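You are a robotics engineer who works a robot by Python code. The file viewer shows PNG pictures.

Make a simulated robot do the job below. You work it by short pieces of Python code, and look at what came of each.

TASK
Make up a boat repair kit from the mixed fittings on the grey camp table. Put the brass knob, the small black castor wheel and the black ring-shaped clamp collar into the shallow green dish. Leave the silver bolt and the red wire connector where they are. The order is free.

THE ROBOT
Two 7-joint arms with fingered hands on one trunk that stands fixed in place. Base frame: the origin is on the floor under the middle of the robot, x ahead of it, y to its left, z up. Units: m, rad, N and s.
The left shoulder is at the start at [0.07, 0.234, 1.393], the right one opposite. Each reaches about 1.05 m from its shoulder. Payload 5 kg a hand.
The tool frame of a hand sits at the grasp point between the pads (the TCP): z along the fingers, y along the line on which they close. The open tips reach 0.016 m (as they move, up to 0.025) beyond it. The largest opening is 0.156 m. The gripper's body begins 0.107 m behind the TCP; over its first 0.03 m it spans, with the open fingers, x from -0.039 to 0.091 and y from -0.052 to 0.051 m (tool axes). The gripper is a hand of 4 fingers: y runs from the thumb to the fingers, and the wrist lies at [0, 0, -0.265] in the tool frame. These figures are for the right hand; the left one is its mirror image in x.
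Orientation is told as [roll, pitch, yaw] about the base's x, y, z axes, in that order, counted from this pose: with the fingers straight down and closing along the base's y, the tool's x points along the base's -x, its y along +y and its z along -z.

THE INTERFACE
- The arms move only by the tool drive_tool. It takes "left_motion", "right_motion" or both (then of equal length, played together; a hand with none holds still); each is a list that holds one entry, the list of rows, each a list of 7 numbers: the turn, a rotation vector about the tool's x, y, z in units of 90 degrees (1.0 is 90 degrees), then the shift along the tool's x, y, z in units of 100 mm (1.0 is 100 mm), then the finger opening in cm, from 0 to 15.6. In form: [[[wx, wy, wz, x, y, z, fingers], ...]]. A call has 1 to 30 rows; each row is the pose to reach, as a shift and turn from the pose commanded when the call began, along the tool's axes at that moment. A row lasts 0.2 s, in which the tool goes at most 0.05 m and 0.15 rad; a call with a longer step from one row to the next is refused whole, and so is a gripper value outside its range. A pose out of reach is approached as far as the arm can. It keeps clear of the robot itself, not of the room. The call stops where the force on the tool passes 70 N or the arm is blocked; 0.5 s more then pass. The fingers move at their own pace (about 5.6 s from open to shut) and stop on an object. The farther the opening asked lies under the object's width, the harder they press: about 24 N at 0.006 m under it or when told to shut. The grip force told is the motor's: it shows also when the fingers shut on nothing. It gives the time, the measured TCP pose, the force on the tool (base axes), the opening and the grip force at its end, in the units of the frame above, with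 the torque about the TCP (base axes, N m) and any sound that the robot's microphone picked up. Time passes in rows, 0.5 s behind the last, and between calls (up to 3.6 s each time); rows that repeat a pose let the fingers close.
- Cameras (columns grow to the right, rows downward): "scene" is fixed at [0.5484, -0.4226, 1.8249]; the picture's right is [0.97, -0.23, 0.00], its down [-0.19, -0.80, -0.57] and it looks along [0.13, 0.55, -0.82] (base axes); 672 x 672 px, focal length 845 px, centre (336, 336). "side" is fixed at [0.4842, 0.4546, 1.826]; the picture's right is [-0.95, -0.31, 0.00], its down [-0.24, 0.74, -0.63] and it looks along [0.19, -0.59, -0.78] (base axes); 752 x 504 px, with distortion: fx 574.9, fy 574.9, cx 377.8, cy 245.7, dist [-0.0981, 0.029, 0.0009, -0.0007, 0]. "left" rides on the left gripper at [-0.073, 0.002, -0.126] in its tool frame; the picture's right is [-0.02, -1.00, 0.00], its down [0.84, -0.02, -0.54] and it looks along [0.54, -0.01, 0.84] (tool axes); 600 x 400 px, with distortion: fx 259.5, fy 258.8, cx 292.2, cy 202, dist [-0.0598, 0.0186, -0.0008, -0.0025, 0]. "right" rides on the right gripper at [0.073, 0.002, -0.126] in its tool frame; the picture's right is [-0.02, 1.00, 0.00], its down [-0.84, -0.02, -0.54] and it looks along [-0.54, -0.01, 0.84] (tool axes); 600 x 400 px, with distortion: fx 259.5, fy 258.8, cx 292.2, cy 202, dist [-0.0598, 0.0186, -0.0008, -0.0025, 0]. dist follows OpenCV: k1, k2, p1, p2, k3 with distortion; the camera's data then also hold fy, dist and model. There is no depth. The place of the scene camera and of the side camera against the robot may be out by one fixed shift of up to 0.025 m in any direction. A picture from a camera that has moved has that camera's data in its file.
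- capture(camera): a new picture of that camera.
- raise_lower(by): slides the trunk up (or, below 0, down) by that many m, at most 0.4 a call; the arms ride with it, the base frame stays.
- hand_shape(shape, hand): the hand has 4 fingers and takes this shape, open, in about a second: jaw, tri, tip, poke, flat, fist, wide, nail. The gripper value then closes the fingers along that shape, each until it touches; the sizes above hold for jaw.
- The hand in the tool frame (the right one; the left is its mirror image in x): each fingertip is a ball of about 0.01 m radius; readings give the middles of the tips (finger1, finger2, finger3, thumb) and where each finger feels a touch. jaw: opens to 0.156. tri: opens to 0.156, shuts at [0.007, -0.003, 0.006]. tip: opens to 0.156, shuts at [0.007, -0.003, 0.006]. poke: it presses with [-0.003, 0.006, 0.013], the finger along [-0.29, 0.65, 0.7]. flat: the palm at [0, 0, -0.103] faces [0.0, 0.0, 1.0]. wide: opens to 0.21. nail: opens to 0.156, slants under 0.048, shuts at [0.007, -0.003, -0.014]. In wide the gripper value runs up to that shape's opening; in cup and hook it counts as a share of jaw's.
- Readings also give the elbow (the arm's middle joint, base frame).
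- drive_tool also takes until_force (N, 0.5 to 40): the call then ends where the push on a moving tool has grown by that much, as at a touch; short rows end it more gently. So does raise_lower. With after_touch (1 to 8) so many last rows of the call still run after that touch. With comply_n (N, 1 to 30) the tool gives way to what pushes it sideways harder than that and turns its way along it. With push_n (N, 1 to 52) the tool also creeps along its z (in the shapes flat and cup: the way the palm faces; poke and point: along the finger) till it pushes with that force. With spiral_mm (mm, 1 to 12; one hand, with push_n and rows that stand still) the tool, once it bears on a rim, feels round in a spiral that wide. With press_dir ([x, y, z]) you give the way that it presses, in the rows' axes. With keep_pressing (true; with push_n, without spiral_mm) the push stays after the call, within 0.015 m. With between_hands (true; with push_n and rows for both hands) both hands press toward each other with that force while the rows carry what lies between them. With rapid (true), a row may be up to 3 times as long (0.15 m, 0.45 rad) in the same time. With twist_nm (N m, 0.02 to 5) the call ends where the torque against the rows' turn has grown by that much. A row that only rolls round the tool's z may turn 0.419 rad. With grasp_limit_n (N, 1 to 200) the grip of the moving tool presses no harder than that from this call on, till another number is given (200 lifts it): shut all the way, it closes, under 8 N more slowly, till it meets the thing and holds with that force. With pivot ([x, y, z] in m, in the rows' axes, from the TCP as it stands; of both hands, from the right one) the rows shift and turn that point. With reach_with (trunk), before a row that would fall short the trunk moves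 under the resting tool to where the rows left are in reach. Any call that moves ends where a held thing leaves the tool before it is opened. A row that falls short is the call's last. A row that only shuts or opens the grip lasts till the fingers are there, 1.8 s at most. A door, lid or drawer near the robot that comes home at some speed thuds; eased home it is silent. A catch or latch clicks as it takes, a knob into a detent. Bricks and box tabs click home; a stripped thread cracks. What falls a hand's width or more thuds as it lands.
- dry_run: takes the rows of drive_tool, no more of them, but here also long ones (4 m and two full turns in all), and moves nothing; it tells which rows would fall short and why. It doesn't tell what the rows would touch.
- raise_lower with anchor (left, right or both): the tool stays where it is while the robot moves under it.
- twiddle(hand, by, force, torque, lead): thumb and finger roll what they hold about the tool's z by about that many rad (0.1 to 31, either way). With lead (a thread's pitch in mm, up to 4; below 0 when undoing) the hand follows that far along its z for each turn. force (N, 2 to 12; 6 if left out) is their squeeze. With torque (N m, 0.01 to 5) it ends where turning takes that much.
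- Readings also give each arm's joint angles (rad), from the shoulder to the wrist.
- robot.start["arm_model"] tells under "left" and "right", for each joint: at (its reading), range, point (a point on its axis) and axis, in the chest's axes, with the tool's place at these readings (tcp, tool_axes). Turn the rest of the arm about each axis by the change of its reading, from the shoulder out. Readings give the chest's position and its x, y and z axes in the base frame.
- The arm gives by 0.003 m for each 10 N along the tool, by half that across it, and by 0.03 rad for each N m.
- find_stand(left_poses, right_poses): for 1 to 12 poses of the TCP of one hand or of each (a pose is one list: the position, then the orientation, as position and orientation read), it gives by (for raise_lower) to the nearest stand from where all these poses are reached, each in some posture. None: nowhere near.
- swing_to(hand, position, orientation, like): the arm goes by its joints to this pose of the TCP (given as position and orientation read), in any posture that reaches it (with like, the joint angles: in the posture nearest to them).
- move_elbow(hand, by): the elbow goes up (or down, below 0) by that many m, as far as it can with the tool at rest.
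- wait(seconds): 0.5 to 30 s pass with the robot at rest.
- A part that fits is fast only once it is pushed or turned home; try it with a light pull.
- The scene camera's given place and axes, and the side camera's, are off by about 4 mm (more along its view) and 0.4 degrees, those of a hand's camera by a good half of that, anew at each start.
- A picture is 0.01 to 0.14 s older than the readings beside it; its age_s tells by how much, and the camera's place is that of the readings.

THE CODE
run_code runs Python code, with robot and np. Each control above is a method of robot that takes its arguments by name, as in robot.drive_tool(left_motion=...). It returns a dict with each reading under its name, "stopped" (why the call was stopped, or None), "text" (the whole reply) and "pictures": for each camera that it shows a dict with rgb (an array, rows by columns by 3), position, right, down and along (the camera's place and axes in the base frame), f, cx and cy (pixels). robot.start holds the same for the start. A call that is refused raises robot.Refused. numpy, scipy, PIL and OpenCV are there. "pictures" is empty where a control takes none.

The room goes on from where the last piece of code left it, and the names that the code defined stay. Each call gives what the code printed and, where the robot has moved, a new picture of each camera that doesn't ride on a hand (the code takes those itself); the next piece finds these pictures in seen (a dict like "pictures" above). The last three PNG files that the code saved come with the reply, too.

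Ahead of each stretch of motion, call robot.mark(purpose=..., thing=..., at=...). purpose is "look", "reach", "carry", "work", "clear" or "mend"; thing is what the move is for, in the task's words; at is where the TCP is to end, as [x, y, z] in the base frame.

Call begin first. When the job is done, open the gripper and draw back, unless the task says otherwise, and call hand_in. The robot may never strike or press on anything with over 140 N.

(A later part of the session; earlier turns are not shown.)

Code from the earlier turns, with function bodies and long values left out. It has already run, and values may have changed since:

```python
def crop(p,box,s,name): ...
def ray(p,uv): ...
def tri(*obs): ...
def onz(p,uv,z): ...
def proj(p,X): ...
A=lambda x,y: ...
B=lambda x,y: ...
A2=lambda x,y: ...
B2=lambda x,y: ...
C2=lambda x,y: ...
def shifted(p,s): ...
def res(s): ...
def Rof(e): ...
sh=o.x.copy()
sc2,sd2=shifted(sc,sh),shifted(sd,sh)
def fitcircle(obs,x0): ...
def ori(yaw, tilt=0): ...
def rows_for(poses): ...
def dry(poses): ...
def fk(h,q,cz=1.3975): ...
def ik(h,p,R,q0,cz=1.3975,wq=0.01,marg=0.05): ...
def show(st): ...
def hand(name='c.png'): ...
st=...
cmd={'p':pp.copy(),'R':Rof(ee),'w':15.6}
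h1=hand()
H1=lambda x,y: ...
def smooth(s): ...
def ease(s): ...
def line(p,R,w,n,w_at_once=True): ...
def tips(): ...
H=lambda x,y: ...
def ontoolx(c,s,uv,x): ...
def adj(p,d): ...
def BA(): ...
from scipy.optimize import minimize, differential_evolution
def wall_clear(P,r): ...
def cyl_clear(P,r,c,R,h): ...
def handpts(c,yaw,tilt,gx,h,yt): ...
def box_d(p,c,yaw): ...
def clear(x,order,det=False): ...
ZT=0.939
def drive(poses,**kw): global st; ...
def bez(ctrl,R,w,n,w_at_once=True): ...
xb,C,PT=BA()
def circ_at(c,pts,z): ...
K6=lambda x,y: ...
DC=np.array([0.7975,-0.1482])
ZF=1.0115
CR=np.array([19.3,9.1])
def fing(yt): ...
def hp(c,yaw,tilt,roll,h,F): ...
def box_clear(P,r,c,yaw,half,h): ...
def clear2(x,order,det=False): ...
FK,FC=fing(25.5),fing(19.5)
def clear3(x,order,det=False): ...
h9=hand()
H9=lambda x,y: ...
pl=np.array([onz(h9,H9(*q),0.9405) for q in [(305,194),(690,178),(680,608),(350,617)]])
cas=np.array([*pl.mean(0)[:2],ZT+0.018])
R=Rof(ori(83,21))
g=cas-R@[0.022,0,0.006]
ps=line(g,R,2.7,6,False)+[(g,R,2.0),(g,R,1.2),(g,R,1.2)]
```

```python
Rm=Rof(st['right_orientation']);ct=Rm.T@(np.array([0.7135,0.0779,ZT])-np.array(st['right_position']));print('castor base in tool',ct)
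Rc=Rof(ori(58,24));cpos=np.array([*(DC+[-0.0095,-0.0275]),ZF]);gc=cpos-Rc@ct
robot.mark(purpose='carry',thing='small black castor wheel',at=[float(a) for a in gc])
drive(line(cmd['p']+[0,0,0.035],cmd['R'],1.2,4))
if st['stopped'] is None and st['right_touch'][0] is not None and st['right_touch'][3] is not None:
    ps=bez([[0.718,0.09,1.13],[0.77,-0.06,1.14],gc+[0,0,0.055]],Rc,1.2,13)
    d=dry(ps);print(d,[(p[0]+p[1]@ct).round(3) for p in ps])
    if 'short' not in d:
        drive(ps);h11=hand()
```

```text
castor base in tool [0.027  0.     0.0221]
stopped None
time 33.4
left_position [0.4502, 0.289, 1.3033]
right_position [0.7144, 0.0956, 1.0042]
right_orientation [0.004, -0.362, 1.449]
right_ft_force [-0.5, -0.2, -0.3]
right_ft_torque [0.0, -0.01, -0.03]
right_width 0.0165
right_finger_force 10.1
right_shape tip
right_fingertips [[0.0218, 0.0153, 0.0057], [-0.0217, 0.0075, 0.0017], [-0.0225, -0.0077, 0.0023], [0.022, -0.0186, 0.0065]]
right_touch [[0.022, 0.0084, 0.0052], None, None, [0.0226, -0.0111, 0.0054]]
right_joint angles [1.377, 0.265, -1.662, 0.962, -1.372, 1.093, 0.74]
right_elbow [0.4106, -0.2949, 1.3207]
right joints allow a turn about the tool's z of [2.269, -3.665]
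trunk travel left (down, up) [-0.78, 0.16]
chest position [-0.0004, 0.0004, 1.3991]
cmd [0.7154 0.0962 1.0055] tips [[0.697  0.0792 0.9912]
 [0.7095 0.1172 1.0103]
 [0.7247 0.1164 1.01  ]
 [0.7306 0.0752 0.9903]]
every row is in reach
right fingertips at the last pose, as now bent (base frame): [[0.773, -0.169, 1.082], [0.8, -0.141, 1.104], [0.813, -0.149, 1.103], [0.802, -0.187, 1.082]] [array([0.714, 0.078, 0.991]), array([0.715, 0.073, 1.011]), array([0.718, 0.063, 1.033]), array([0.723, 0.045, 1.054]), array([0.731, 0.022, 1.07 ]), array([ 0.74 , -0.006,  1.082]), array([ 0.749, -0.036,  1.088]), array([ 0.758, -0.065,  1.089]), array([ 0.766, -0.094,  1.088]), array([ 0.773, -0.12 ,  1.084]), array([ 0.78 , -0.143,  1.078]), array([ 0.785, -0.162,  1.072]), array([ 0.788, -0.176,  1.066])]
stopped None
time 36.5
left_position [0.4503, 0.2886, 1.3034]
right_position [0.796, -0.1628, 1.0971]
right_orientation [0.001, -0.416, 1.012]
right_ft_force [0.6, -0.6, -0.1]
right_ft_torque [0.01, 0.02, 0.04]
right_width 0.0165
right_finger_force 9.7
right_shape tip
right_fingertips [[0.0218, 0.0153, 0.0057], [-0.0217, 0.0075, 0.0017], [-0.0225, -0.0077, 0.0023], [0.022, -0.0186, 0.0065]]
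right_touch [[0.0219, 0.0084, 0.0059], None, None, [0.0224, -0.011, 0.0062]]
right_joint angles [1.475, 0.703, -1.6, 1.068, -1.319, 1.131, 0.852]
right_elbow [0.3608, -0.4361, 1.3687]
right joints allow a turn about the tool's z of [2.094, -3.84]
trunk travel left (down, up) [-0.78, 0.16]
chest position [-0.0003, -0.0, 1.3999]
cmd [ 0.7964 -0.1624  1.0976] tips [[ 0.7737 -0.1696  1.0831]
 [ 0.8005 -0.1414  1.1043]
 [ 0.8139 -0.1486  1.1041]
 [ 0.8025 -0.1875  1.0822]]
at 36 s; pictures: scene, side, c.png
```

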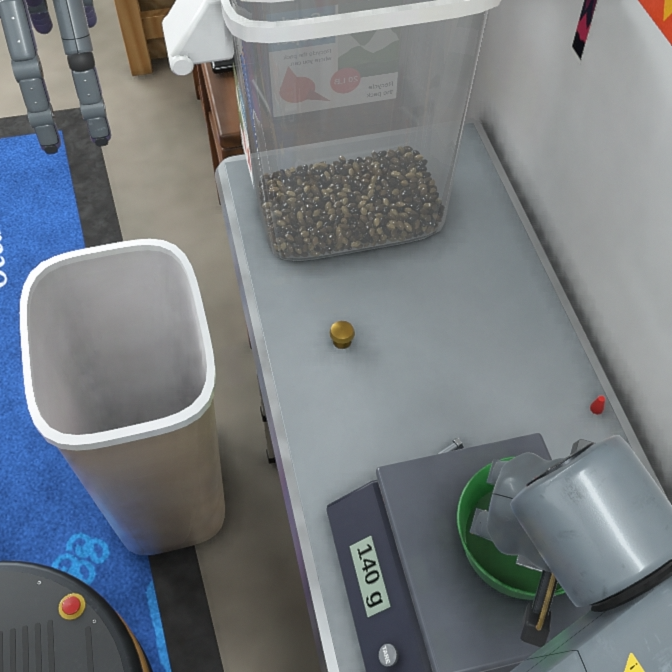

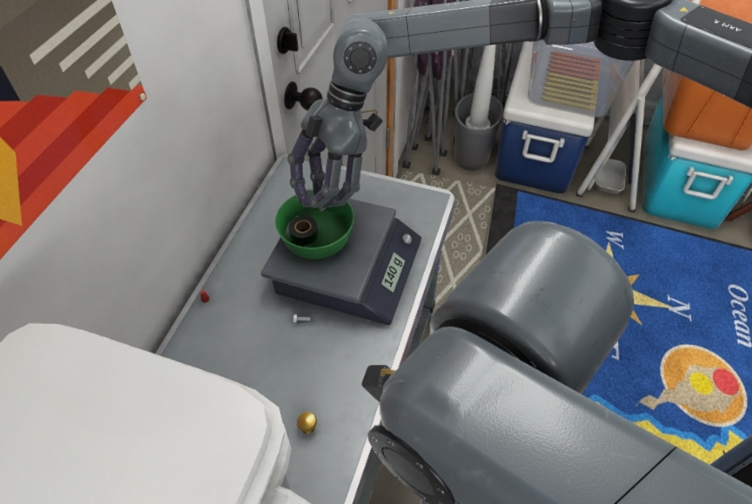

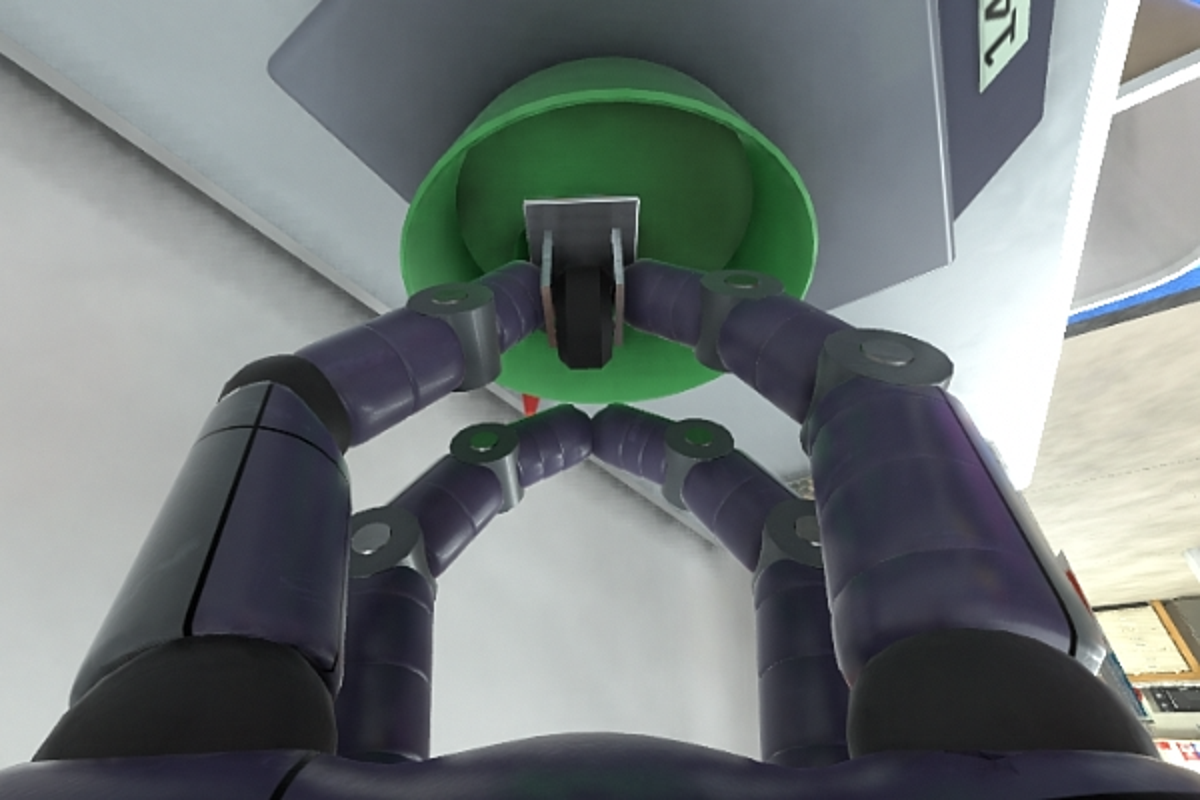

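```python
print('rim',circ_at(h11,[H(*q) for q in [(400,250),(818,245),(605,88),(470,130),(750,125),(590,403),(510,389),(700,386)]],1.051))
s9=shifted(seen['scene'],sh)
print('ring by scene',onz(sc2,(543.5,515.5),1.033),'dish by scene',circ_at(sc2,[(457,516),(521,457),(606,533),(540,598)],1.051))
for c in [(-9.5,-27.5),(-10,-27),(-10,-28),(-9,-29)]:
    c=np.array(c);Hc=hp(c,58,24,0,17.7,FC)
    print(c,wall_clear(*Hc).min(),cyl_clear(*Hc,CR,25.6,22).min(),box_d(CR,c,58)-25.6)
```

```text
rim (array([ 0.7972, -0.1474,  0.0701]), array([-0.    ,  0.0001, -0.0003,  0.0003, -0.0001, -0.0008,  0.0004,  0.0004]))
ring by scene [ 0.8185 -0.1394  1.033 ] dish by scene (array([ 0.7976, -0.1511,  0.0705]), array([-0.0002,  0.0002, -0.0002,  0.0002]))
[ -9.5 -27.5] 0.8493838373488334 0.01372904588759738 1.2002351292414914
[-10 -27] 1.2277225150156195 0.01372904588759738 1.0411707132798824
[-10 -28] 0.625194309397493 0.01372904588759738 1.8892188094363078
[ -9 -29] -0.049040213558235735 0.01372904588759738 2.207347641359526
at 36 s; pictures: none, as the robot has not moved
```

```python
cpos=np.array([*(DC+[-0.0103,-0.027]),ZF+0.001]);gc=cpos-Rc@ct
robot.mark(purpose='carry',thing='small black castor wheel',at=[float(a) for a in gc])
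ps=line(gc+[0,0,0.006],Rc,1.2,7)+[(gc+[0,0,z],Rc,1.2) for z in (0.004,0.002,0.0005,-0.001)]
drive(ps,until_force=2.5)
h12=hand()
print(np.array(st['right_position'])+Rof(st['right_orientation'])@ct)
crop(seen['side'],(260,150,380,280),6,'a.png')
```

```text
stopped stopped in row 11 (right hand): the force on the tool changed by as much as was asked; the commanded pose now lies on the row's line, as far along as the tool got
time 40.0
left_position [0.4501, 0.2888, 1.3033]
right_position [0.7951, -0.1617, 1.0431]
right_orientation [-0.003, -0.413, 1.012]
right_ft_force [0.4, 0.4, 0.0]
right_ft_torque [-0.02, 0.0, -0.02]
right_width 0.0166
right_finger_force 10.3
right_shape tip
right_fingertips [[0.0218, 0.0153, 0.0057], [-0.0217, 0.0075, 0.0017], [-0.0225, -0.0077, 0.0023], [0.022, -0.0186, 0.0065]]
right_touch [[0.0228, 0.0088, 0.0064], None, None, [0.0224, -0.011, 0.0064]]
right_joint angles [1.401, 0.684, -1.607, 1.038, -1.33, 1.061, 0.822]
right_elbow [0.3583, -0.4306, 1.3463]
right joints allow a turn about the tool's z of [2.094, -3.84]
trunk travel left (down, up) [-0.781, 0.159]
chest position [-0.0005, 0.0002, 1.3998]
stopped in row 11 (right hand) the force on the tool changed by as much as was asked; the commanded pose now lies on the row's line, as far along as the tool got
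cmd [ 0.7956 -0.1619  1.0431] tips [[ 0.7728 -0.1686  1.0291]
 [ 0.7996 -0.1403  1.0502]
 [ 0.813  -0.1475  1.05  ]
 [ 0.8016 -0.1865  1.0284]]
[ 0.7867 -0.1752  1.012 ]
at 40 s; pictures: scene, side, c.png, a.png
```

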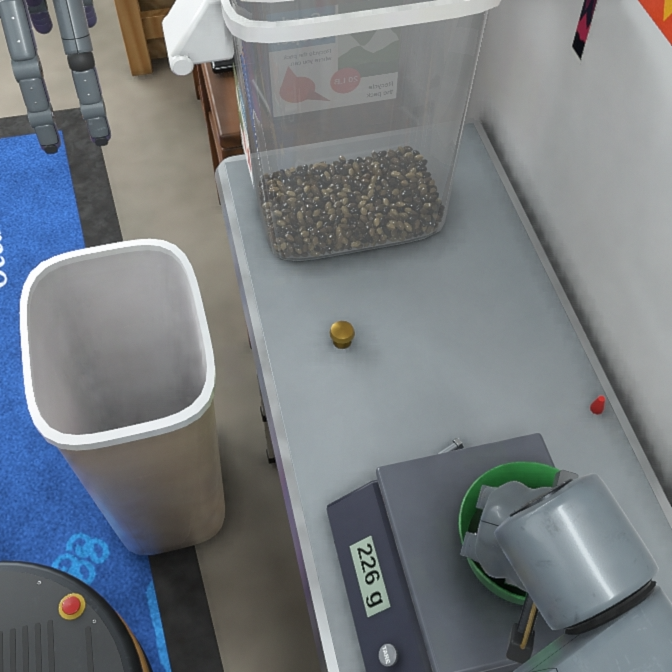

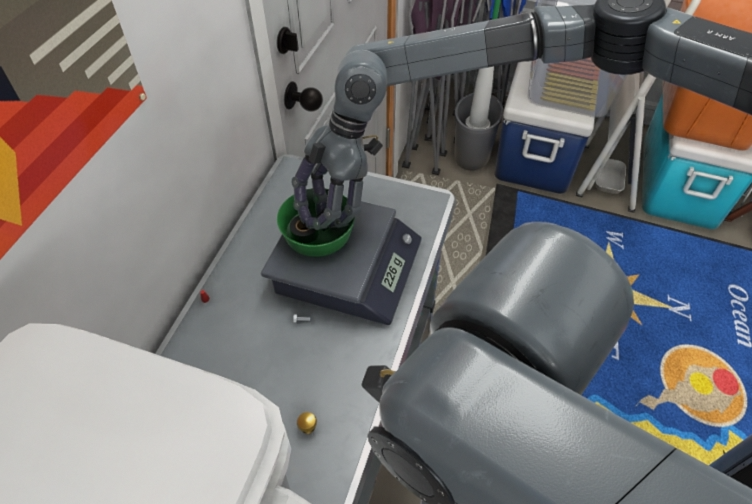

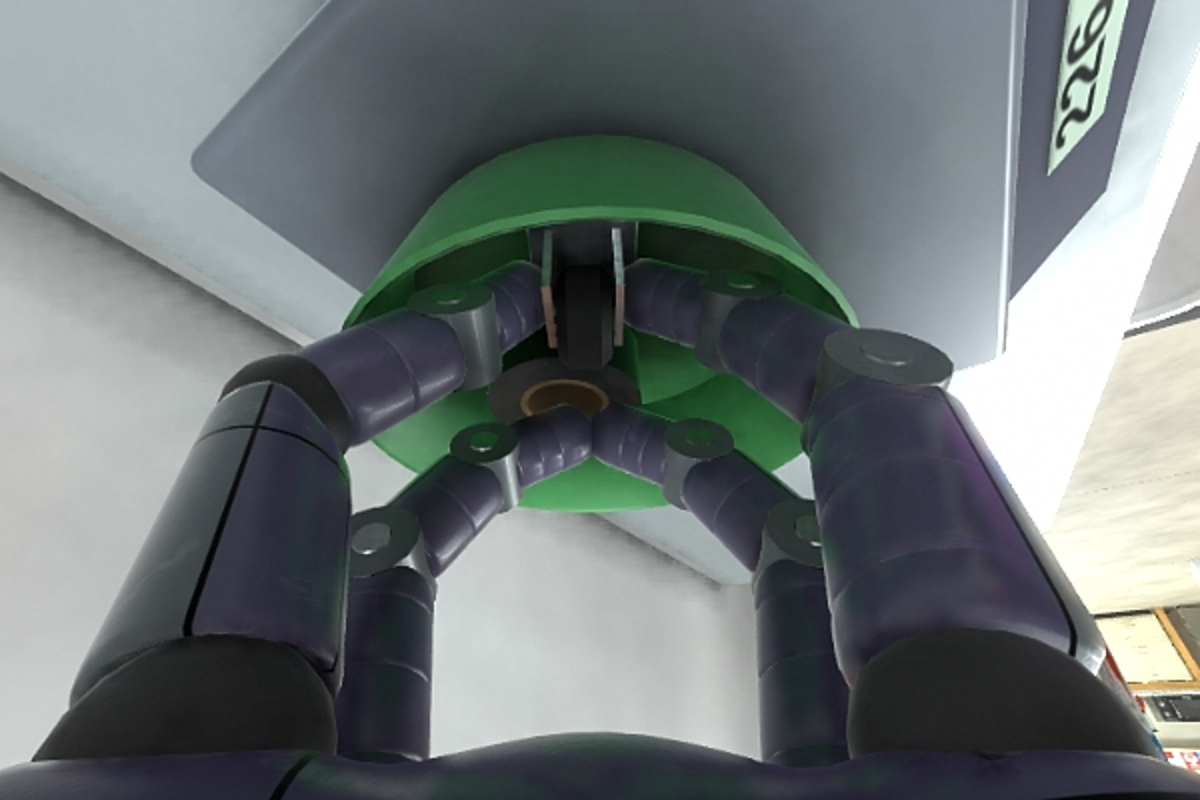

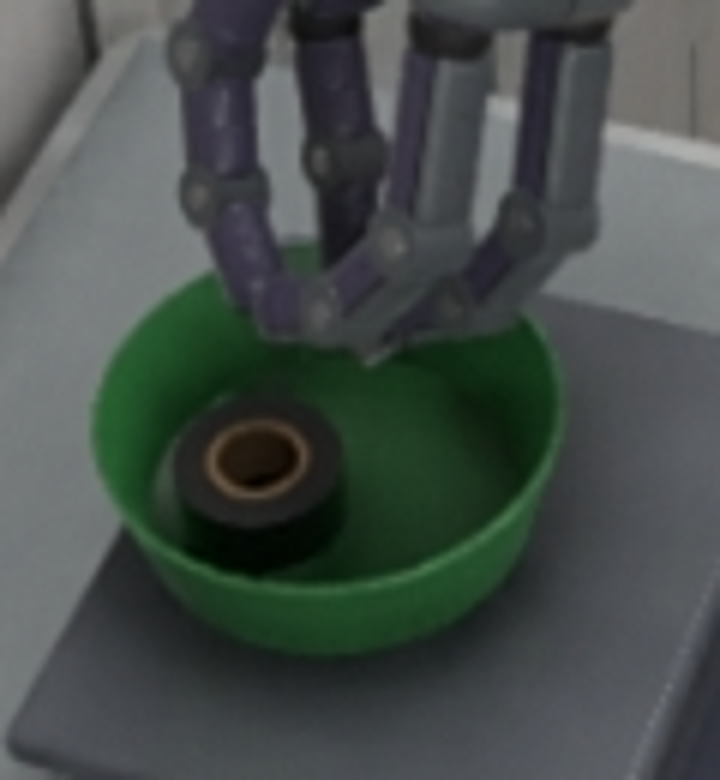

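```python
p0=cmd['p'].copy();R=cmd['R'];U=np.array([np.cos(np.radians(58)),np.sin(np.radians(58)),0])
out=p0+U*0.006+[0,0,0.055]
ps=[(p0+[0,0,0.0003],R,2.0),(p0+[0,0,0.001],R,2.3),(p0+U*0.001+[0,0,0.003],R,2.3),(p0+U*0.002+[0,0,0.008],R,2.3),(p0+U*0.003+[0,0,0.017],R,2.7),(p0+U*0.004+[0,0,0.03],R,3.0),(p0+U*0.005+[0,0,0.044],R,3.4),(out,R,3.8)]
robot.mark(purpose='clear',thing='small black castor wheel',at=[float(a) for a in out])
drive(ps)
h13=hand()
```

```text
stopped None
time 42.5
left_position [0.4501, 0.2889, 1.3033]
right_position [0.7991, -0.1565, 1.0988]
right_orientation [0.0, -0.411, 1.011]
right_ft_force [0.6, 0.8, -0.3]
right_ft_torque [-0.03, 0.03, 0.01]
right_width 0.0386
right_finger_force 0.1
right_shape tip
right_fingertips [[0.0218, 0.0292, 0.0057], [-0.0222, 0.0287, 0.0056], [-0.0219, -0.028, 0.0069], [0.0217, -0.0287, 0.0067]]
right_joint angles [1.47, 0.688, -1.587, 1.058, -1.332, 1.136, 0.859]
right_elbow [0.3602, -0.4333, 1.3662]
right joints allow a turn about the tool's z of [2.094, -3.84]
trunk travel left (down, up) [-0.781, 0.159]
chest position [-0.0005, 0.0003, 1.3999]
cmd [ 0.7987 -0.1568  1.0981] tips [[ 0.765  -0.156   1.0849]
 [ 0.7868 -0.1221  1.1025]
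 [ 0.835  -0.152   1.1012]
 [ 0.8143 -0.1863  1.084 ]]
at 42 s; pictures: scene, side, c.png
```

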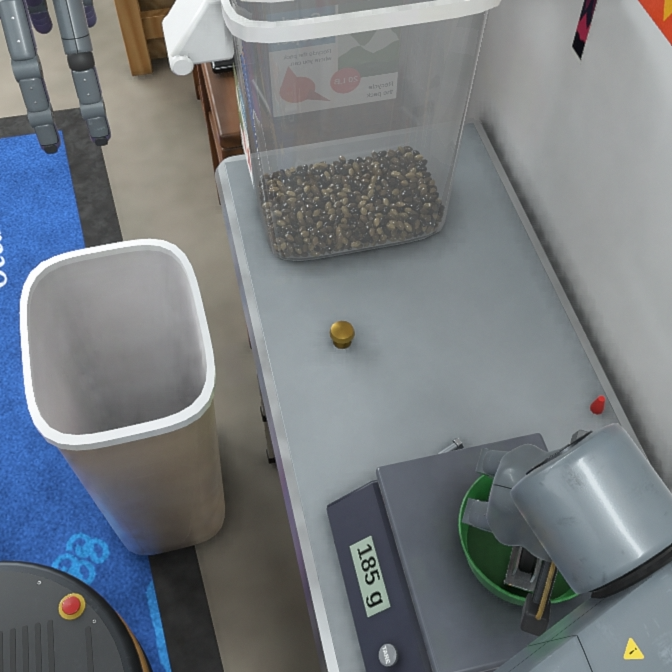

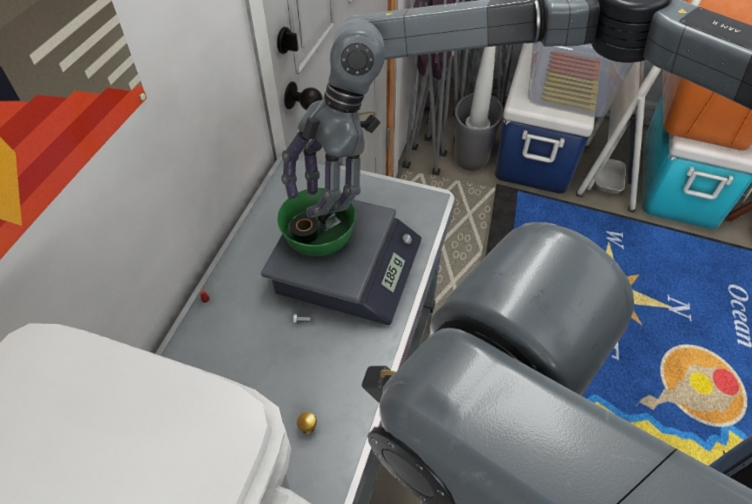

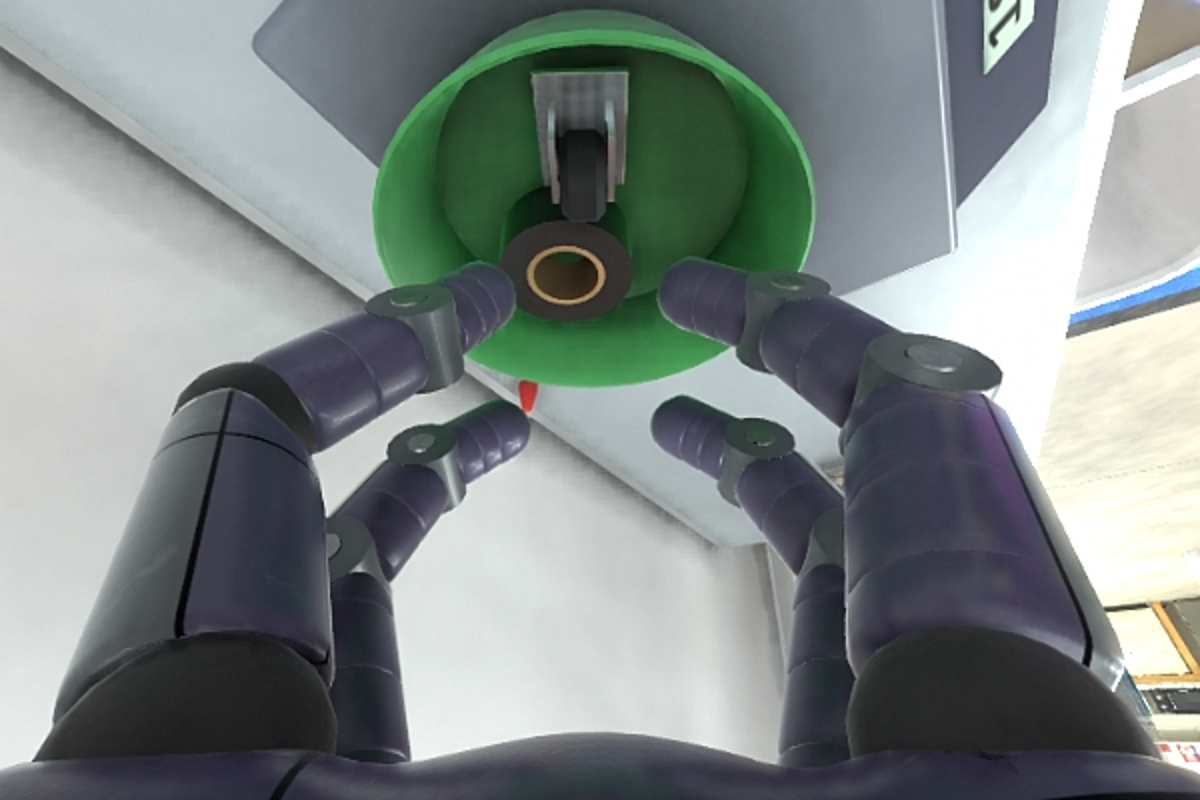

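```python
r_=circ_at(h13,[H(*q) for q in [(372,210),(816,205),(594,29),(450,76),(735,70),(590,387),(490,368),(700,364)]],1.051);print(r_)
DC=r_[0][:2]
rr=circ_at(h13,[H(*q) for q in [(500,270),(634,273),(566,322),(566,220)]],1.033);print(rr)
pl=np.array([onz(h13,H(*q),1.013) for q in [(531,72),(629,70),(625,183),(543,185)]]);print(pl,pl.mean(0))
CR=(rr[0][:2]-DC)*1000;CC=(pl.mean(0)[:2]-DC)*1000;print(CR,CC)
c=(np.array([0.78715,-0.17755])-DC)*1000
P_,r_=hp(c,58,23.7,0,17.3,fing(17));w=wall_clear(P_,r_);print(w.round(1).reshape(4,-1))
P_,r_=hp(c,58,23.7,0,18.3,fing(20.5));w=wall_clear(P_,r_);print(w.round(1).reshape(4,-1))
```

```text
(array([ 0.797 , -0.1556,  0.0696]), array([ 0.0004,  0.0005, -0.0001, -0.0004, -0.0003, -0.0004,  0.0002, -0.0001]))
(array([ 0.8167, -0.1435,  0.0257]), array([-0.0001, -0.0001,  0.0001,  0.0001]))
[[ 0.7887 -0.203   1.013 ]
 [ 0.7634 -0.187   1.013 ]
 [ 0.7838 -0.154   1.013 ]
 [ 0.8092 -0.1699  1.013 ]] [ 0.7863 -0.1785  1.013 ]
[19.6503 12.1725] [-10.7375 -22.8368]
[[23.6 19.2 14.5  9.4  6.6  6.  28.9 37. ]
 [20.  16.3 12.6  8.8  5.8  8.  25.2 32.3]
 [34.1 32.3 29.3 25.5 26.8 29.7 39.5 33.2]
 [29.6 27.  23.4 19.6 21.7 25.6 35.  29.8]]
[[22.  17.4 12.6  7.5  5.   5.8 27.3 34.8]
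 [17.9 14.3 10.7  7.   4.9  8.6 23.2 29.8]
 [32.  29.9 26.8 23.3 25.5 29.2 37.4 31.7]
 [27.1 24.4 20.9 17.6 20.6 25.4 32.6 27.8]]
at 42 s; pictures: none, as the robot has not moved
```

```python
FK=fing(25)
def clear4(x,det=False,h=17):
    ck=x[:2];Hk=hp(ck,x[2],x[3],x[4],h,FK);out={}
    out['wall']=wall_clear(*Hk).min()-5.3
    out['h-r']=cyl_clear(*Hk,CR,25.6,21.7).min()
    out['h-c']=min(box_clear(*Hk,CC,58,(12,9.7),22).min(),box_clear(*Hk,CC,58,(8,6),31).min())+1.5
    out['floor']=(Hk[0][:,2]-Hk[1]).min()
    out['rk']=np.linalg.norm(CR-ck)-40.6;out['kc']=box_d(ck,CC,58)-12;out['kw']=53-np.linalg.norm(ck)-12
    return out if det else min(out.values())
for yb,tb,rb in [((-65,30),(0,40),0.01),((-65,30),(0,40),12),((30,110),(0,40),12),((100,200),(30,65),0.01),((100,200),(-5,30),0.01),((-65,110),(40,75),12)]:
    bnd=[(-45,45)]*2+[yb,tb,(-rb,rb)]
    s=differential_evolution(lambda x:-clear4(x),bnd,seed=1,maxiter=200,popsize=15,tol=1e-3,polish=False)
    print(round(-s.fun,1),s.x.round(1),{k:round(float(v),1) for k,v in clear4(s.x,True).items()})
for h in [20,23,26]:
    s=differential_evolution(lambda x:-clear4(x,h=h),[(-45,45)]*2+[(-65,30),(0,40),(-5,5)],seed=1,maxiter=200,popsize=15,tol=1e-3,polish=False)
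    print(h,round(-s.fun,1),s.x.round(1),{k:round(float(v),1) for k,v in clear4(s.x,True,h).items()})
```

```text
-1.6 [-21.3   7.2 -27.1  22.3   0. ] {'wall': -1.6, 'h-r': -1.6, 'h-c': 3.6, 'floor': 3.4, 'rk': 0.7, 'kc': -1.6, 'kw': 18.5}
-0.7 [-20.1   9.8 -18.9  18.7   7.9] {'wall': -0.7, 'h-r': -0.7, 'h-c': 0.4, 'floor': 0.3, 'rk': -0.7, 'kc': -0.7, 'kw': 18.6}
-5.5 [ 18.6 -29.7 110.   13.8  -5. ] {'wall': -5.5, 'h-r': -5.5, 'h-c': -5.5, 'floor': 1.5, 'rk': 1.3, 'kc': 2.0, 'kw': 6.0}
0.0 [-35.3  11.  162.8  63.1  -0. ] {'wall': 0.0, 'h-r': 0.0, 'h-c': 0.0, 'floor': 6.1, 'rk': 14.4, 'kc': 12.2, 'kw': 4.0}
-4.5 [ 19.2 -23.9 120.9  18.2   0. ] {'wall': -4.5, 'h-r': -4.5, 'h-c': -4.5, 'floor': 3.5, 'rk': -4.5, 'kc': -0.6, 'kw': 10.3}
-2.6 [ 11.8 -37.9 -65.   58.3  -7.4] {'wall': -2.6, 'h-r': -2.6, 'h-c': -2.6, 'floor': 3.8, 'rk': 10.1, 'kc': 0.6, 'kw': 1.3}
20 0.4 [-21.3  10.3 -27.9  18.9   3.3] {'wall': 0.4, 'h-r': 0.4, 'h-c': 2.9, 'floor': 5.1, 'rk': 0.4, 'kc': 0.4, 'kw': 17.4}
23 1.8 [-22.7  10.8 -27.8  15.6   4.8] {'wall': 1.8, 'h-r': 1.8, 'h-c': 2.3, 'floor': 7.6, 'rk': 1.8, 'kc': 1.8, 'kw': 15.9}
26 2.8 [-24.5  10.3 -24.4  12.7   5. ] {'wall': 2.8, 'h-r': 2.8, 'h-c': 2.8, 'floor': 10.6, 'rk': 3.6, 'kc': 2.8, 'kw': 14.4}
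at 42 s; pictures: none, as the robot has not moved
```

```python
print('housing end at collar grasp',onz(sd2,(283,324),1.19))
kn=np.array([0.691,0.1745,ZT+0.0175])
Rk=Rof(ori(25,21));g=kn-Rk@[0.022,0,0.006]
q,_,_=ik('right',g,Rk,np.array(st['right_joint angles']),1.402);print(q,fk('right',q,1.402)[2])
ps=bez([[0.775,-0.08,1.13],[0.712,0.17,1.14],g+[0,0,0.04]],Rk,4.6,14)
d=dry(ps+[(g,Rk,4.6)]);print(d,[p[0].round(3) for p in ps])
if 'short' not in d:
    robot.mark(purpose='reach',thing='brass knob',at=[float(a) for a in g])
    drive(ps);h14=hand();crop(h14,(230,40,360,170),8,'a.png')
```

```text
housing end at collar grasp [0.7117 0.1452 1.19  ]
[ 1.4158  0.0214 -1.7679  0.9628 -1.7984  1.008   2.1788] [[ 0.0693 -0.157   1.3974]
 [ 0.0693 -0.2336  1.3974]
 [ 0.1734 -0.2359  1.3812]
 [ 0.4161 -0.209   1.3368]
 [ 0.5182 -0.1208  1.3026]
 [ 0.6217  0.1422  1.217 ]
 [ 0.6396  0.1505  1.1657]]
every row is in reach
right fingertips at the last pose, as now bent (base frame): [[0.678, 0.2, 0.956], [0.715, 0.218, 0.972], [0.74, 0.166, 0.972], [0.703, 0.148, 0.956]] [array([ 0.794, -0.141,  1.104]), array([ 0.788, -0.12 ,  1.109]), array([ 0.781, -0.095,  1.113]), array([ 0.773, -0.065,  1.117]), array([ 0.764, -0.033,  1.118]), array([0.756, 0.   , 1.118]), array([0.747, 0.035, 1.115]), array([0.738, 0.069, 1.109]), array([0.729, 0.101, 1.1  ]), array([0.722, 0.13 , 1.086]), array([0.715, 0.154, 1.068]), array([0.711, 0.17 , 1.047]), array([0.709, 0.179, 1.027]), array([0.708, 0.182, 1.01 ])]
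stopped None
time 45.8
left_position [0.4502, 0.2891, 1.3033]
right_position [0.7085, 0.1821, 1.0095]
right_orientation [-0.003, -0.36, 0.443]
right_ft_force [0.1, -0.1, -0.4]
right_ft_torque [-0.01, -0.02, 0.0]
right_width 0.0462
right_finger_force 0.0
right_shape tip
right_fingertips [[0.0216, 0.0331, 0.0074], [-0.0224, 0.0334, 0.006], [-0.0215, -0.0317, 0.0065], [0.0222, -0.0331, 0.006]]
right_joint angles [1.494, 0.037, -1.789, 1.009, -1.731, 1.04, 2.185]
right_elbow [0.4204, -0.217, 1.3597]
right joints allow a turn about the tool's z of [0.873, -5.061]
trunk travel left (down, up) [-0.781, 0.159]
chest position [-0.0003, 0.0004, 1.4]
cmd [0.7077 0.1823 1.01  ] tips [[0.6784 0.2045 0.9949]
 [0.7151 0.2222 1.0117]
 [0.7423 0.163  1.0111]
 [0.7058 0.1442 0.9962]]
at 46 s; pictures: scene, side, c.png, a.png
```

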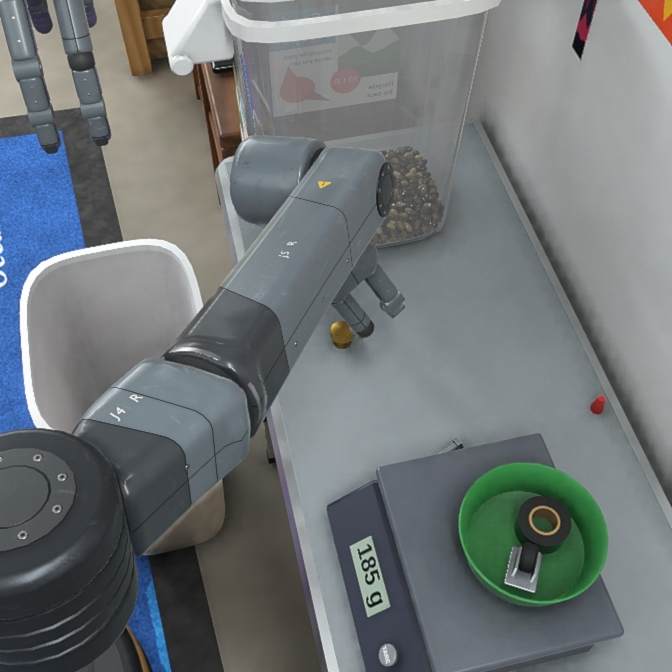

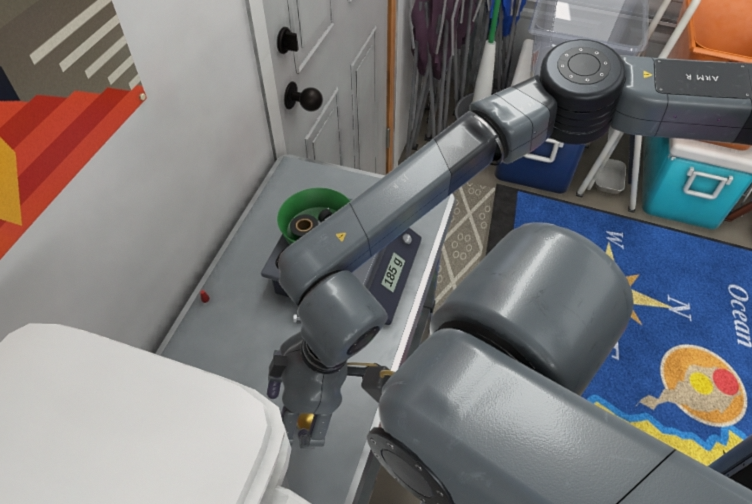

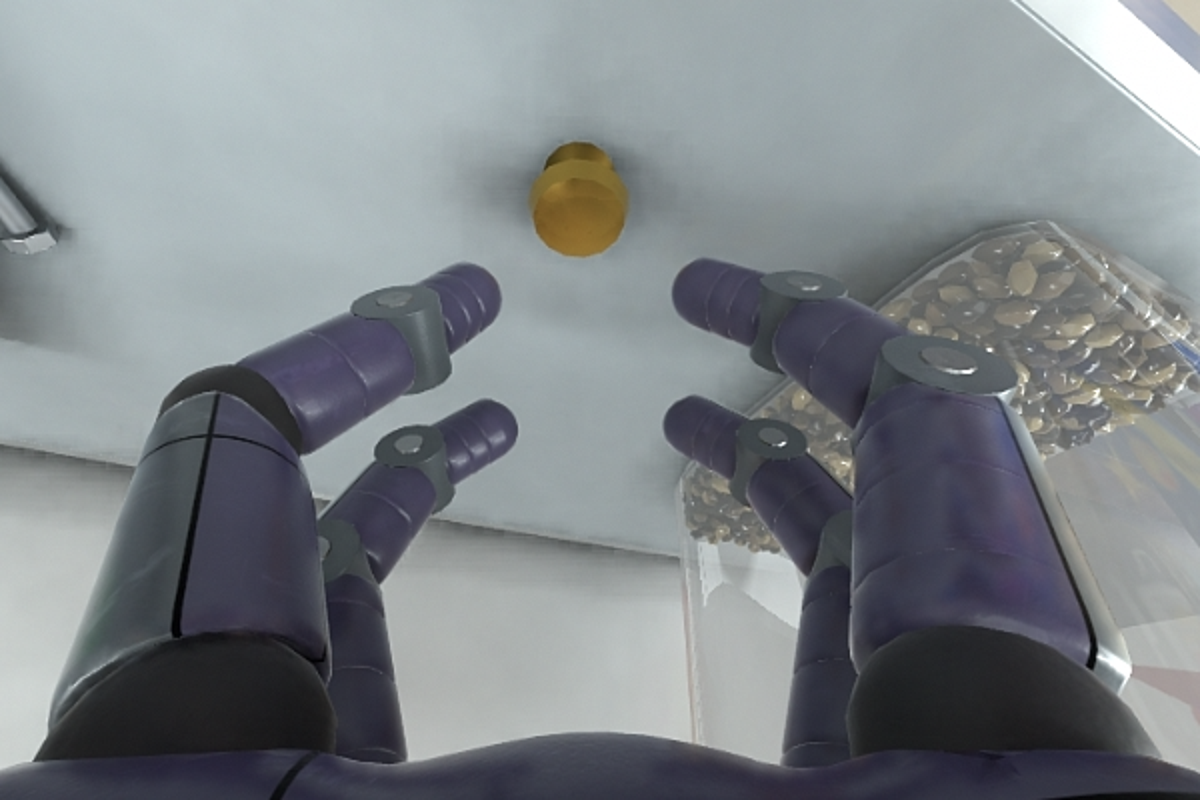

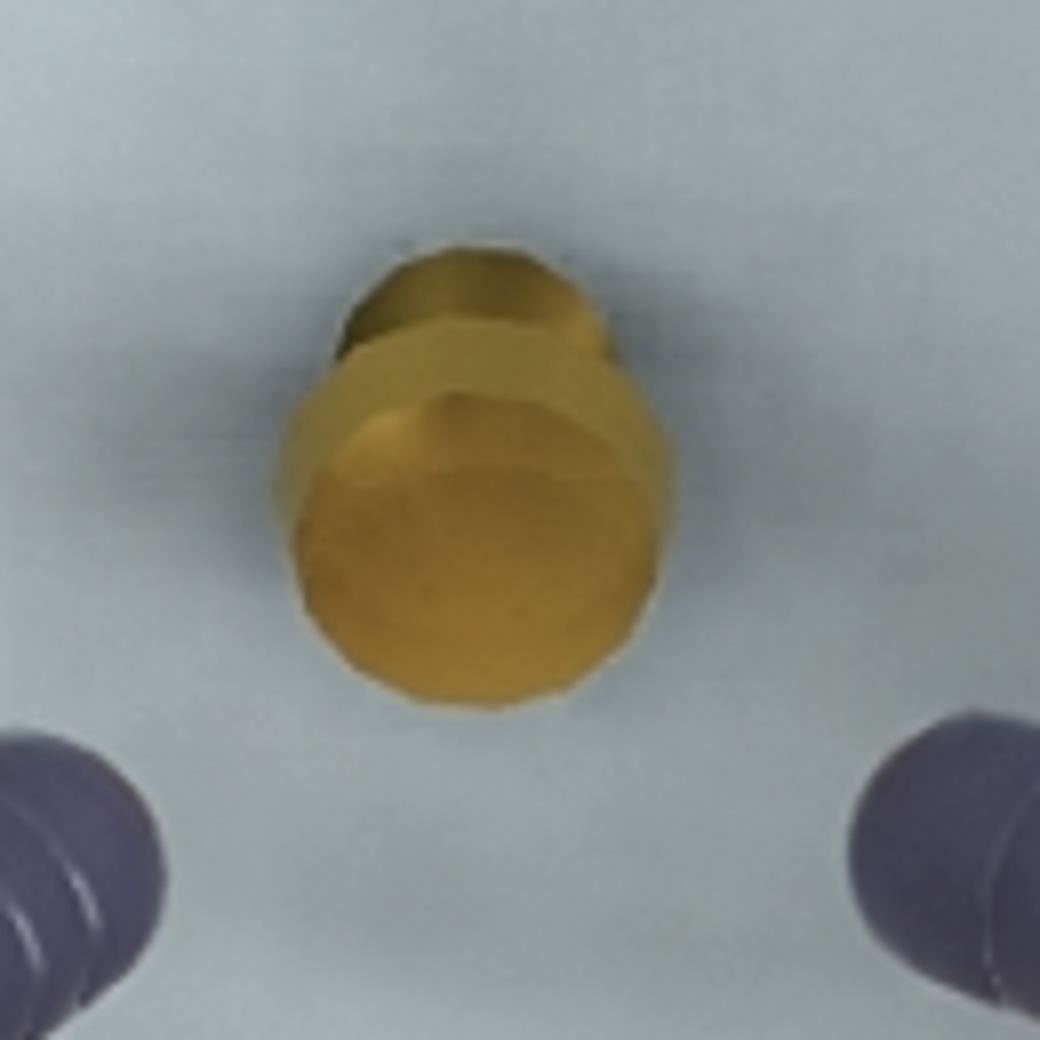

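```python
base=[H9(*q) for q in [(338,355),(365,295),(420,255),(480,246),(535,256),(590,300),(615,355)]]
wide=[H9(*q) for q in [(275,480),(298,405),(360,345),(480,318),(595,342),(655,405),(679,480)]]
top=[H9(*q) for q in [(293,545),(345,440),(480,393),(615,440),(661,540),(610,655),(480,710),(345,660)]]
for z in [0.939,0.941]: print(z,circ_at(h14,base,z)[0])
for z in [0.951,0.953,0.955,0.957]: print('wide',z,circ_at(h14,wide,z)[0])
for z in [0.957,0.959,0.961,0.963]: print('top',z,circ_at(h14,top,z)[0])
print('from castor view', onz(h9,H(632,385),0.955),onz(h9,H(701,385),0.955),onz(h9,H(637,352),0.939),onz(h9,H(687,352),0.939))
print(tri((h9,H(666.5,385)),(h14,H9(477,482))))
crop(h9,(300,155,370,215),14,'a.png')
```

```text
0.939 [0.6903 0.1721 0.0117]
0.941 [0.6893 0.1717 0.0115]
wide 0.951 [0.6941 0.1738 0.0165]
wide 0.953 [0.6929 0.1733 0.0163]
wide 0.955 [0.6917 0.1728 0.016 ]
wide 0.957 [0.6905 0.1723 0.0158]
top 0.957 [0.6949 0.1741 0.0146]
top 0.959 [0.6936 0.1736 0.0144]
top 0.961 [0.6924 0.1731 0.0142]
top 0.963 [0.6912 0.1725 0.014 ]
from castor view [0.7057 0.1699 0.955 ] [0.6744 0.1749 0.955 ] [0.702  0.1658 0.939 ] [0.6788 0.1695 0.939 ]
(array([0.6899, 0.172 , 0.955 ]), [0.0003, 0.0003])
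at 46 s; pictures: a.png
```

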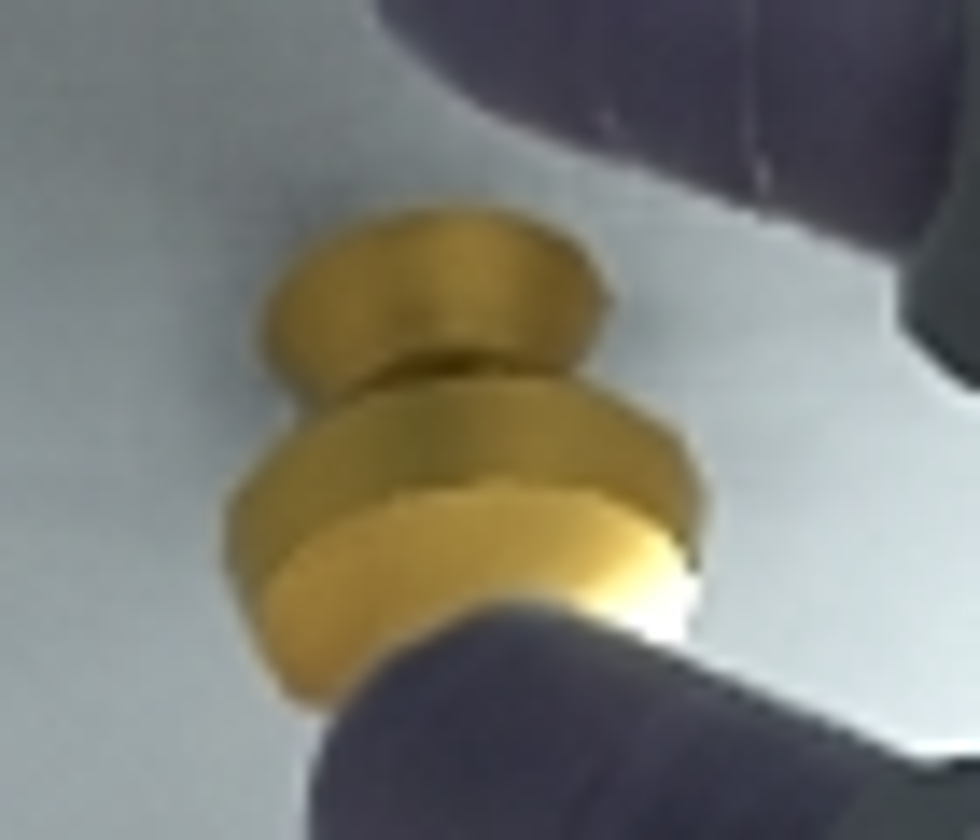

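```python
kn=np.array([0.6905,0.1724,0.9568])
cmd['p']=(cmd['p']+np.array(st['right_position']))/2
g=kn-Rk@[0.022,0,0.006]
robot.mark(purpose='reach',thing='brass knob',at=[float(a) for a in g])
ps=line(g,Rk,4.0,6,False)+[(g,Rk,3.2),(g,Rk,2.2),(g,Rk,2.2)]
drive(ps,grasp_limit_n=10)
h15=hand()
```

```text
stopped None
time 48.5
left_position [0.4502, 0.2891, 1.3033]
right_position [0.7068, 0.1801, 0.9702]
right_orientation [-0.003, -0.36, 0.443]
right_ft_force [1.2, -0.4, -0.2]
right_mean force [-0.02, -0.01, 0.13]
right_ft_torque [-0.02, 0.02, 0.03]
right_width 0.0261
right_finger_force 9.5
right_shape tip
right_fingertips [[0.0221, 0.0219, 0.0065], [-0.0218, 0.0093, 0.001], [-0.0223, -0.0094, 0.0024], [0.0222, -0.0229, 0.0064]]
right_touch [[0.0218, 0.0148, 0.0044], None, None, [0.0219, -0.0158, 0.0051]]
right_joint angles [1.456, 0.019, -1.836, 0.97, -1.731, 0.981, 2.182]
right_elbow [0.4195, -0.2106, 1.3462]
right joints allow a turn about the tool's z of [0.873, -5.061]
trunk travel left (down, up) [-0.781, 0.159]
chest position [-0.0, -0.0005, 1.3984]
cmd [0.7072 0.1802 0.9703] tips [[0.6808 0.192  0.9563]
 [0.7216 0.1974 0.9769]
 [0.7304 0.1809 0.9758]
 [0.6999 0.1514 0.9565]]
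at 49 s; pictures: scene, side, c.png
```

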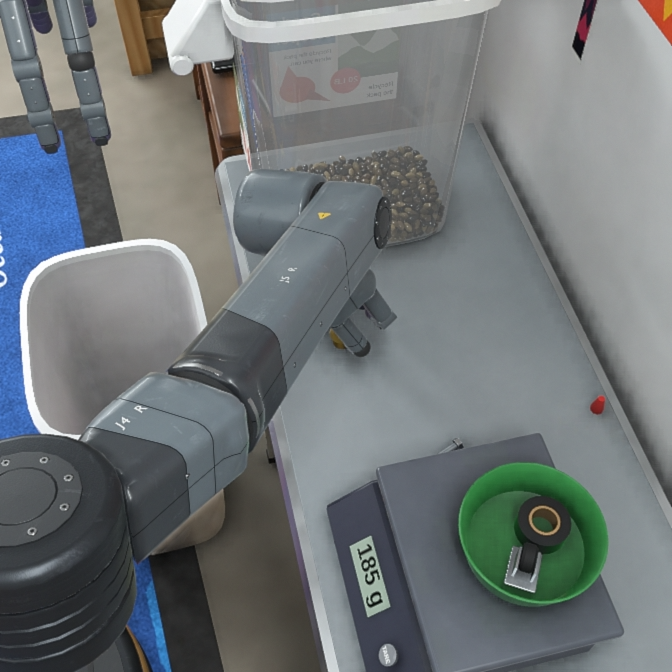

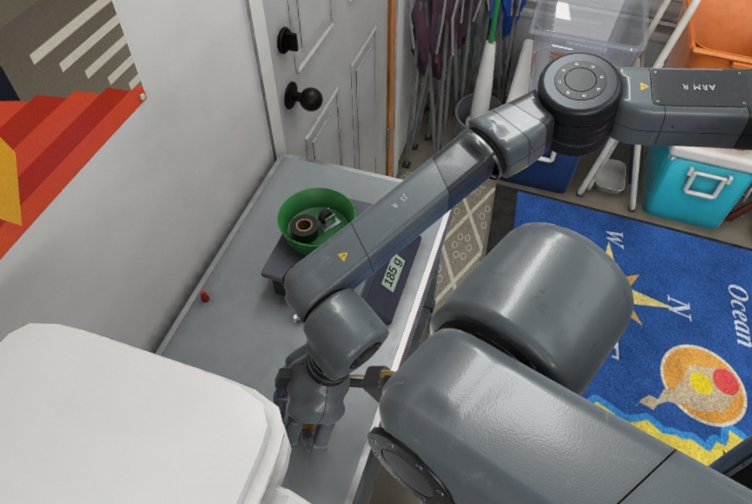

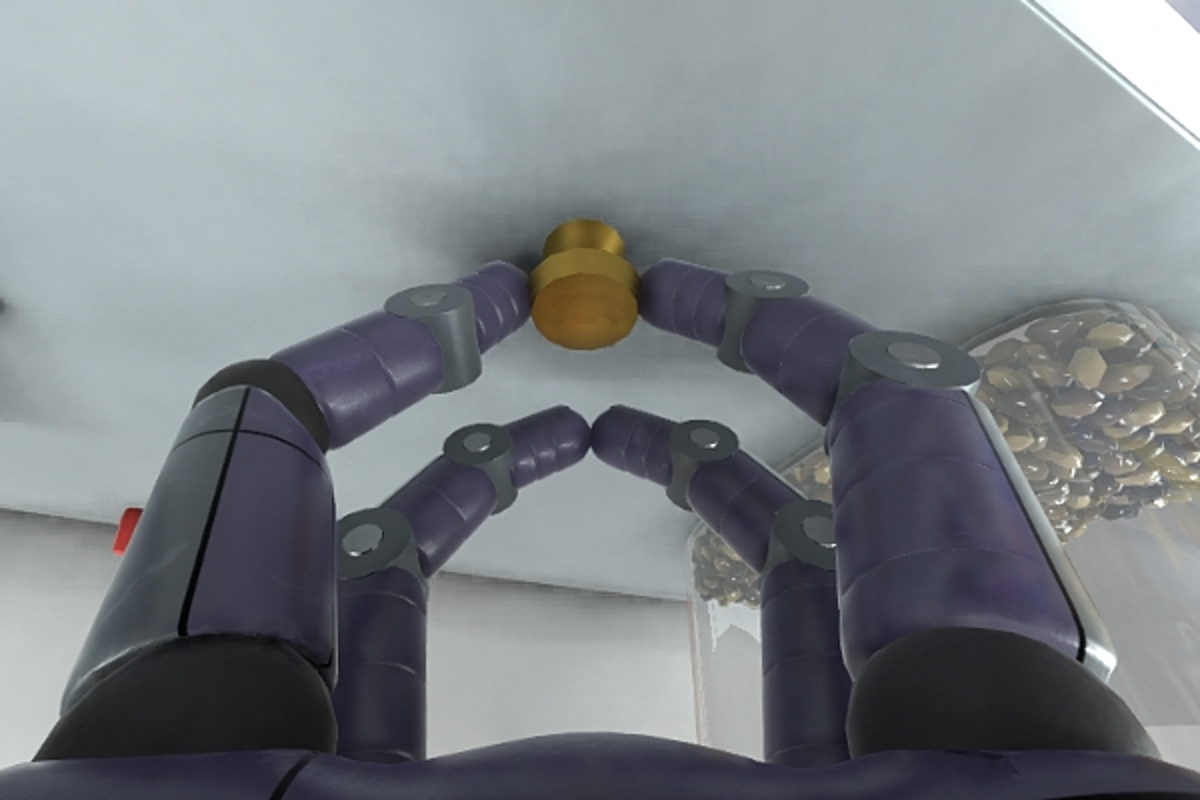

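```python
Rm=Rof(st['right_orientation']);kt=Rm.T@(np.array([0.6904,0.1722,ZT])-np.array(st['right_position']));print('knob base in tool',kt)
print(clear4(np.array([-22.8,10,-24,22,3]),True,17.8))
Rp=Rof(np.radians([3,-22,-24]));kpos=np.array([*(DC+[-0.0228,0.010]),ZF+0.001]);gk=kpos-Rp@kt
robot.mark(purpose='carry',thing='brass knob',at=[float(a) for a in gk])
drive(line(cmd['p']+[0,-0.003,0.035],cmd['R'],2.2,4))
if st['stopped'] is None and st['right_touch'][0] is not None and st['right_touch'][3] is not None:
    ps=bez([[0.712,0.16,1.12],[0.765,-0.02,1.14],gk+[0,0,0.053]],Rp,2.2,14)
    d=dry(ps);print(d,[(p[0]+p[1]@kt).round(3) for p in ps])
    if 'short' not in d:
        drive(ps);h16=hand()
```

```text
knob base in tool [ 0.028  -0.      0.0228]
{'wall': np.float64(-3.3219057357466673), 'h-r': np.float64(0.2377384897670396), 'h-c': np.float64(2.4263336442777224), 'floor': np.float64(3.0287956973783388), 'rk': np.float64(1.905822453077306), 'kc': np.float64(1.275196335726287), 'kw': np.float64(16.103413888647303)}
stopped None
time 49.9
left_position [0.4502, 0.289, 1.3033]
right_position [0.7067, 0.177, 1.0055]
right_orientation [-0.003, -0.36, 0.443]
right_ft_force [-0.2, 0.8, 0.1]
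right_ft_torque [-0.01, 0.0, 0.02]
right_width 0.026
right_finger_force 10.0
right_shape tip
right_fingertips [[0.0221, 0.0219, 0.0065], [-0.0218, 0.0093, 0.001], [-0.0217, -0.009, 0.0009], [0.0222, -0.0229, 0.0064]]
right_touch [[0.0216, 0.0153, 0.0047], None, None, [0.0226, -0.0155, 0.0052]]
right_joint angles [1.504, 0.049, -1.813, 1.026, -1.716, 1.025, 2.19]
right_elbow [0.4228, -0.2204, 1.3641]
right joints allow a turn about the tool's z of [0.873, -5.061]
trunk travel left (down, up) [-0.781, 0.159]
chest position [-0.0, -0.0006, 1.3984]
cmd [0.7072 0.1772 1.0053] tips [[0.6807 0.1889 0.9916]
 [0.7215 0.1943 1.0122]
 [0.7292 0.1777 1.0123]
 [0.6998 0.1483 0.9918]]
every row is in reach
right fingertips at the last pose, as now bent (base frame): [[0.781, -0.126, 1.084], [0.812, -0.154, 1.105], [0.805, -0.171, 1.104], [0.764, -0.168, 1.082]] [array([0.692, 0.166, 0.99 ]), array([0.694, 0.159, 1.01 ]), array([0.698, 0.144, 1.031]), array([0.704, 0.123, 1.05 ]), array([0.712, 0.097, 1.065]), array([0.72 , 0.067, 1.076]), array([0.729, 0.036, 1.082]), array([0.737, 0.003, 1.086]), array([ 0.746, -0.028,  1.086]), array([ 0.754, -0.058,  1.084]), array([ 0.76 , -0.086,  1.08 ]), array([ 0.766, -0.11 ,  1.075]), array([ 0.771, -0.13 ,  1.07 ]), array([ 0.774, -0.146,  1.066])]
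stopped None
time 53.3
left_position [0.4501, 0.2891, 1.3033]
right_position [0.7889, -0.1537, 1.0987]
right_orientation [0.05, -0.381, -0.416]
right_ft_force [-0.4, 0.1, -0.3]
right_ft_torque [0.02, -0.03, -0.01]
right_width 0.026
right_finger_force 10.4
right_shape tip
right_fingertips [[0.0221, 0.0219, 0.0065], [-0.0218, 0.0093, 0.001], [-0.0217, -0.009, 0.0009], [0.0222, -0.0229, 0.0064]]
right_touch [[0.0224, 0.0142, 0.0065], None, None, [0.0223, -0.0158, 0.0048]]
right_joint angles [1.688, 0.578, -1.838, 1.244, -1.738, 1.192, 2.704]
right_elbow [0.3824, -0.3992, 1.4235]
right joints allow a turn about the tool's z of [0.349, -5.585]
trunk travel left (down, up) [-0.781, 0.159]
chest position [-0.0001, -0.0005, 1.3989]
cmd [ 0.7897 -0.1538  1.0971] tips [[ 0.7809 -0.1259  1.0855]
 [ 0.8114 -0.1534  1.1063]
 [ 0.8042 -0.1702  1.1055]
 [ 0.7635 -0.1671  1.0834]]
at 53 s; pictures: scene, side, c.png
```

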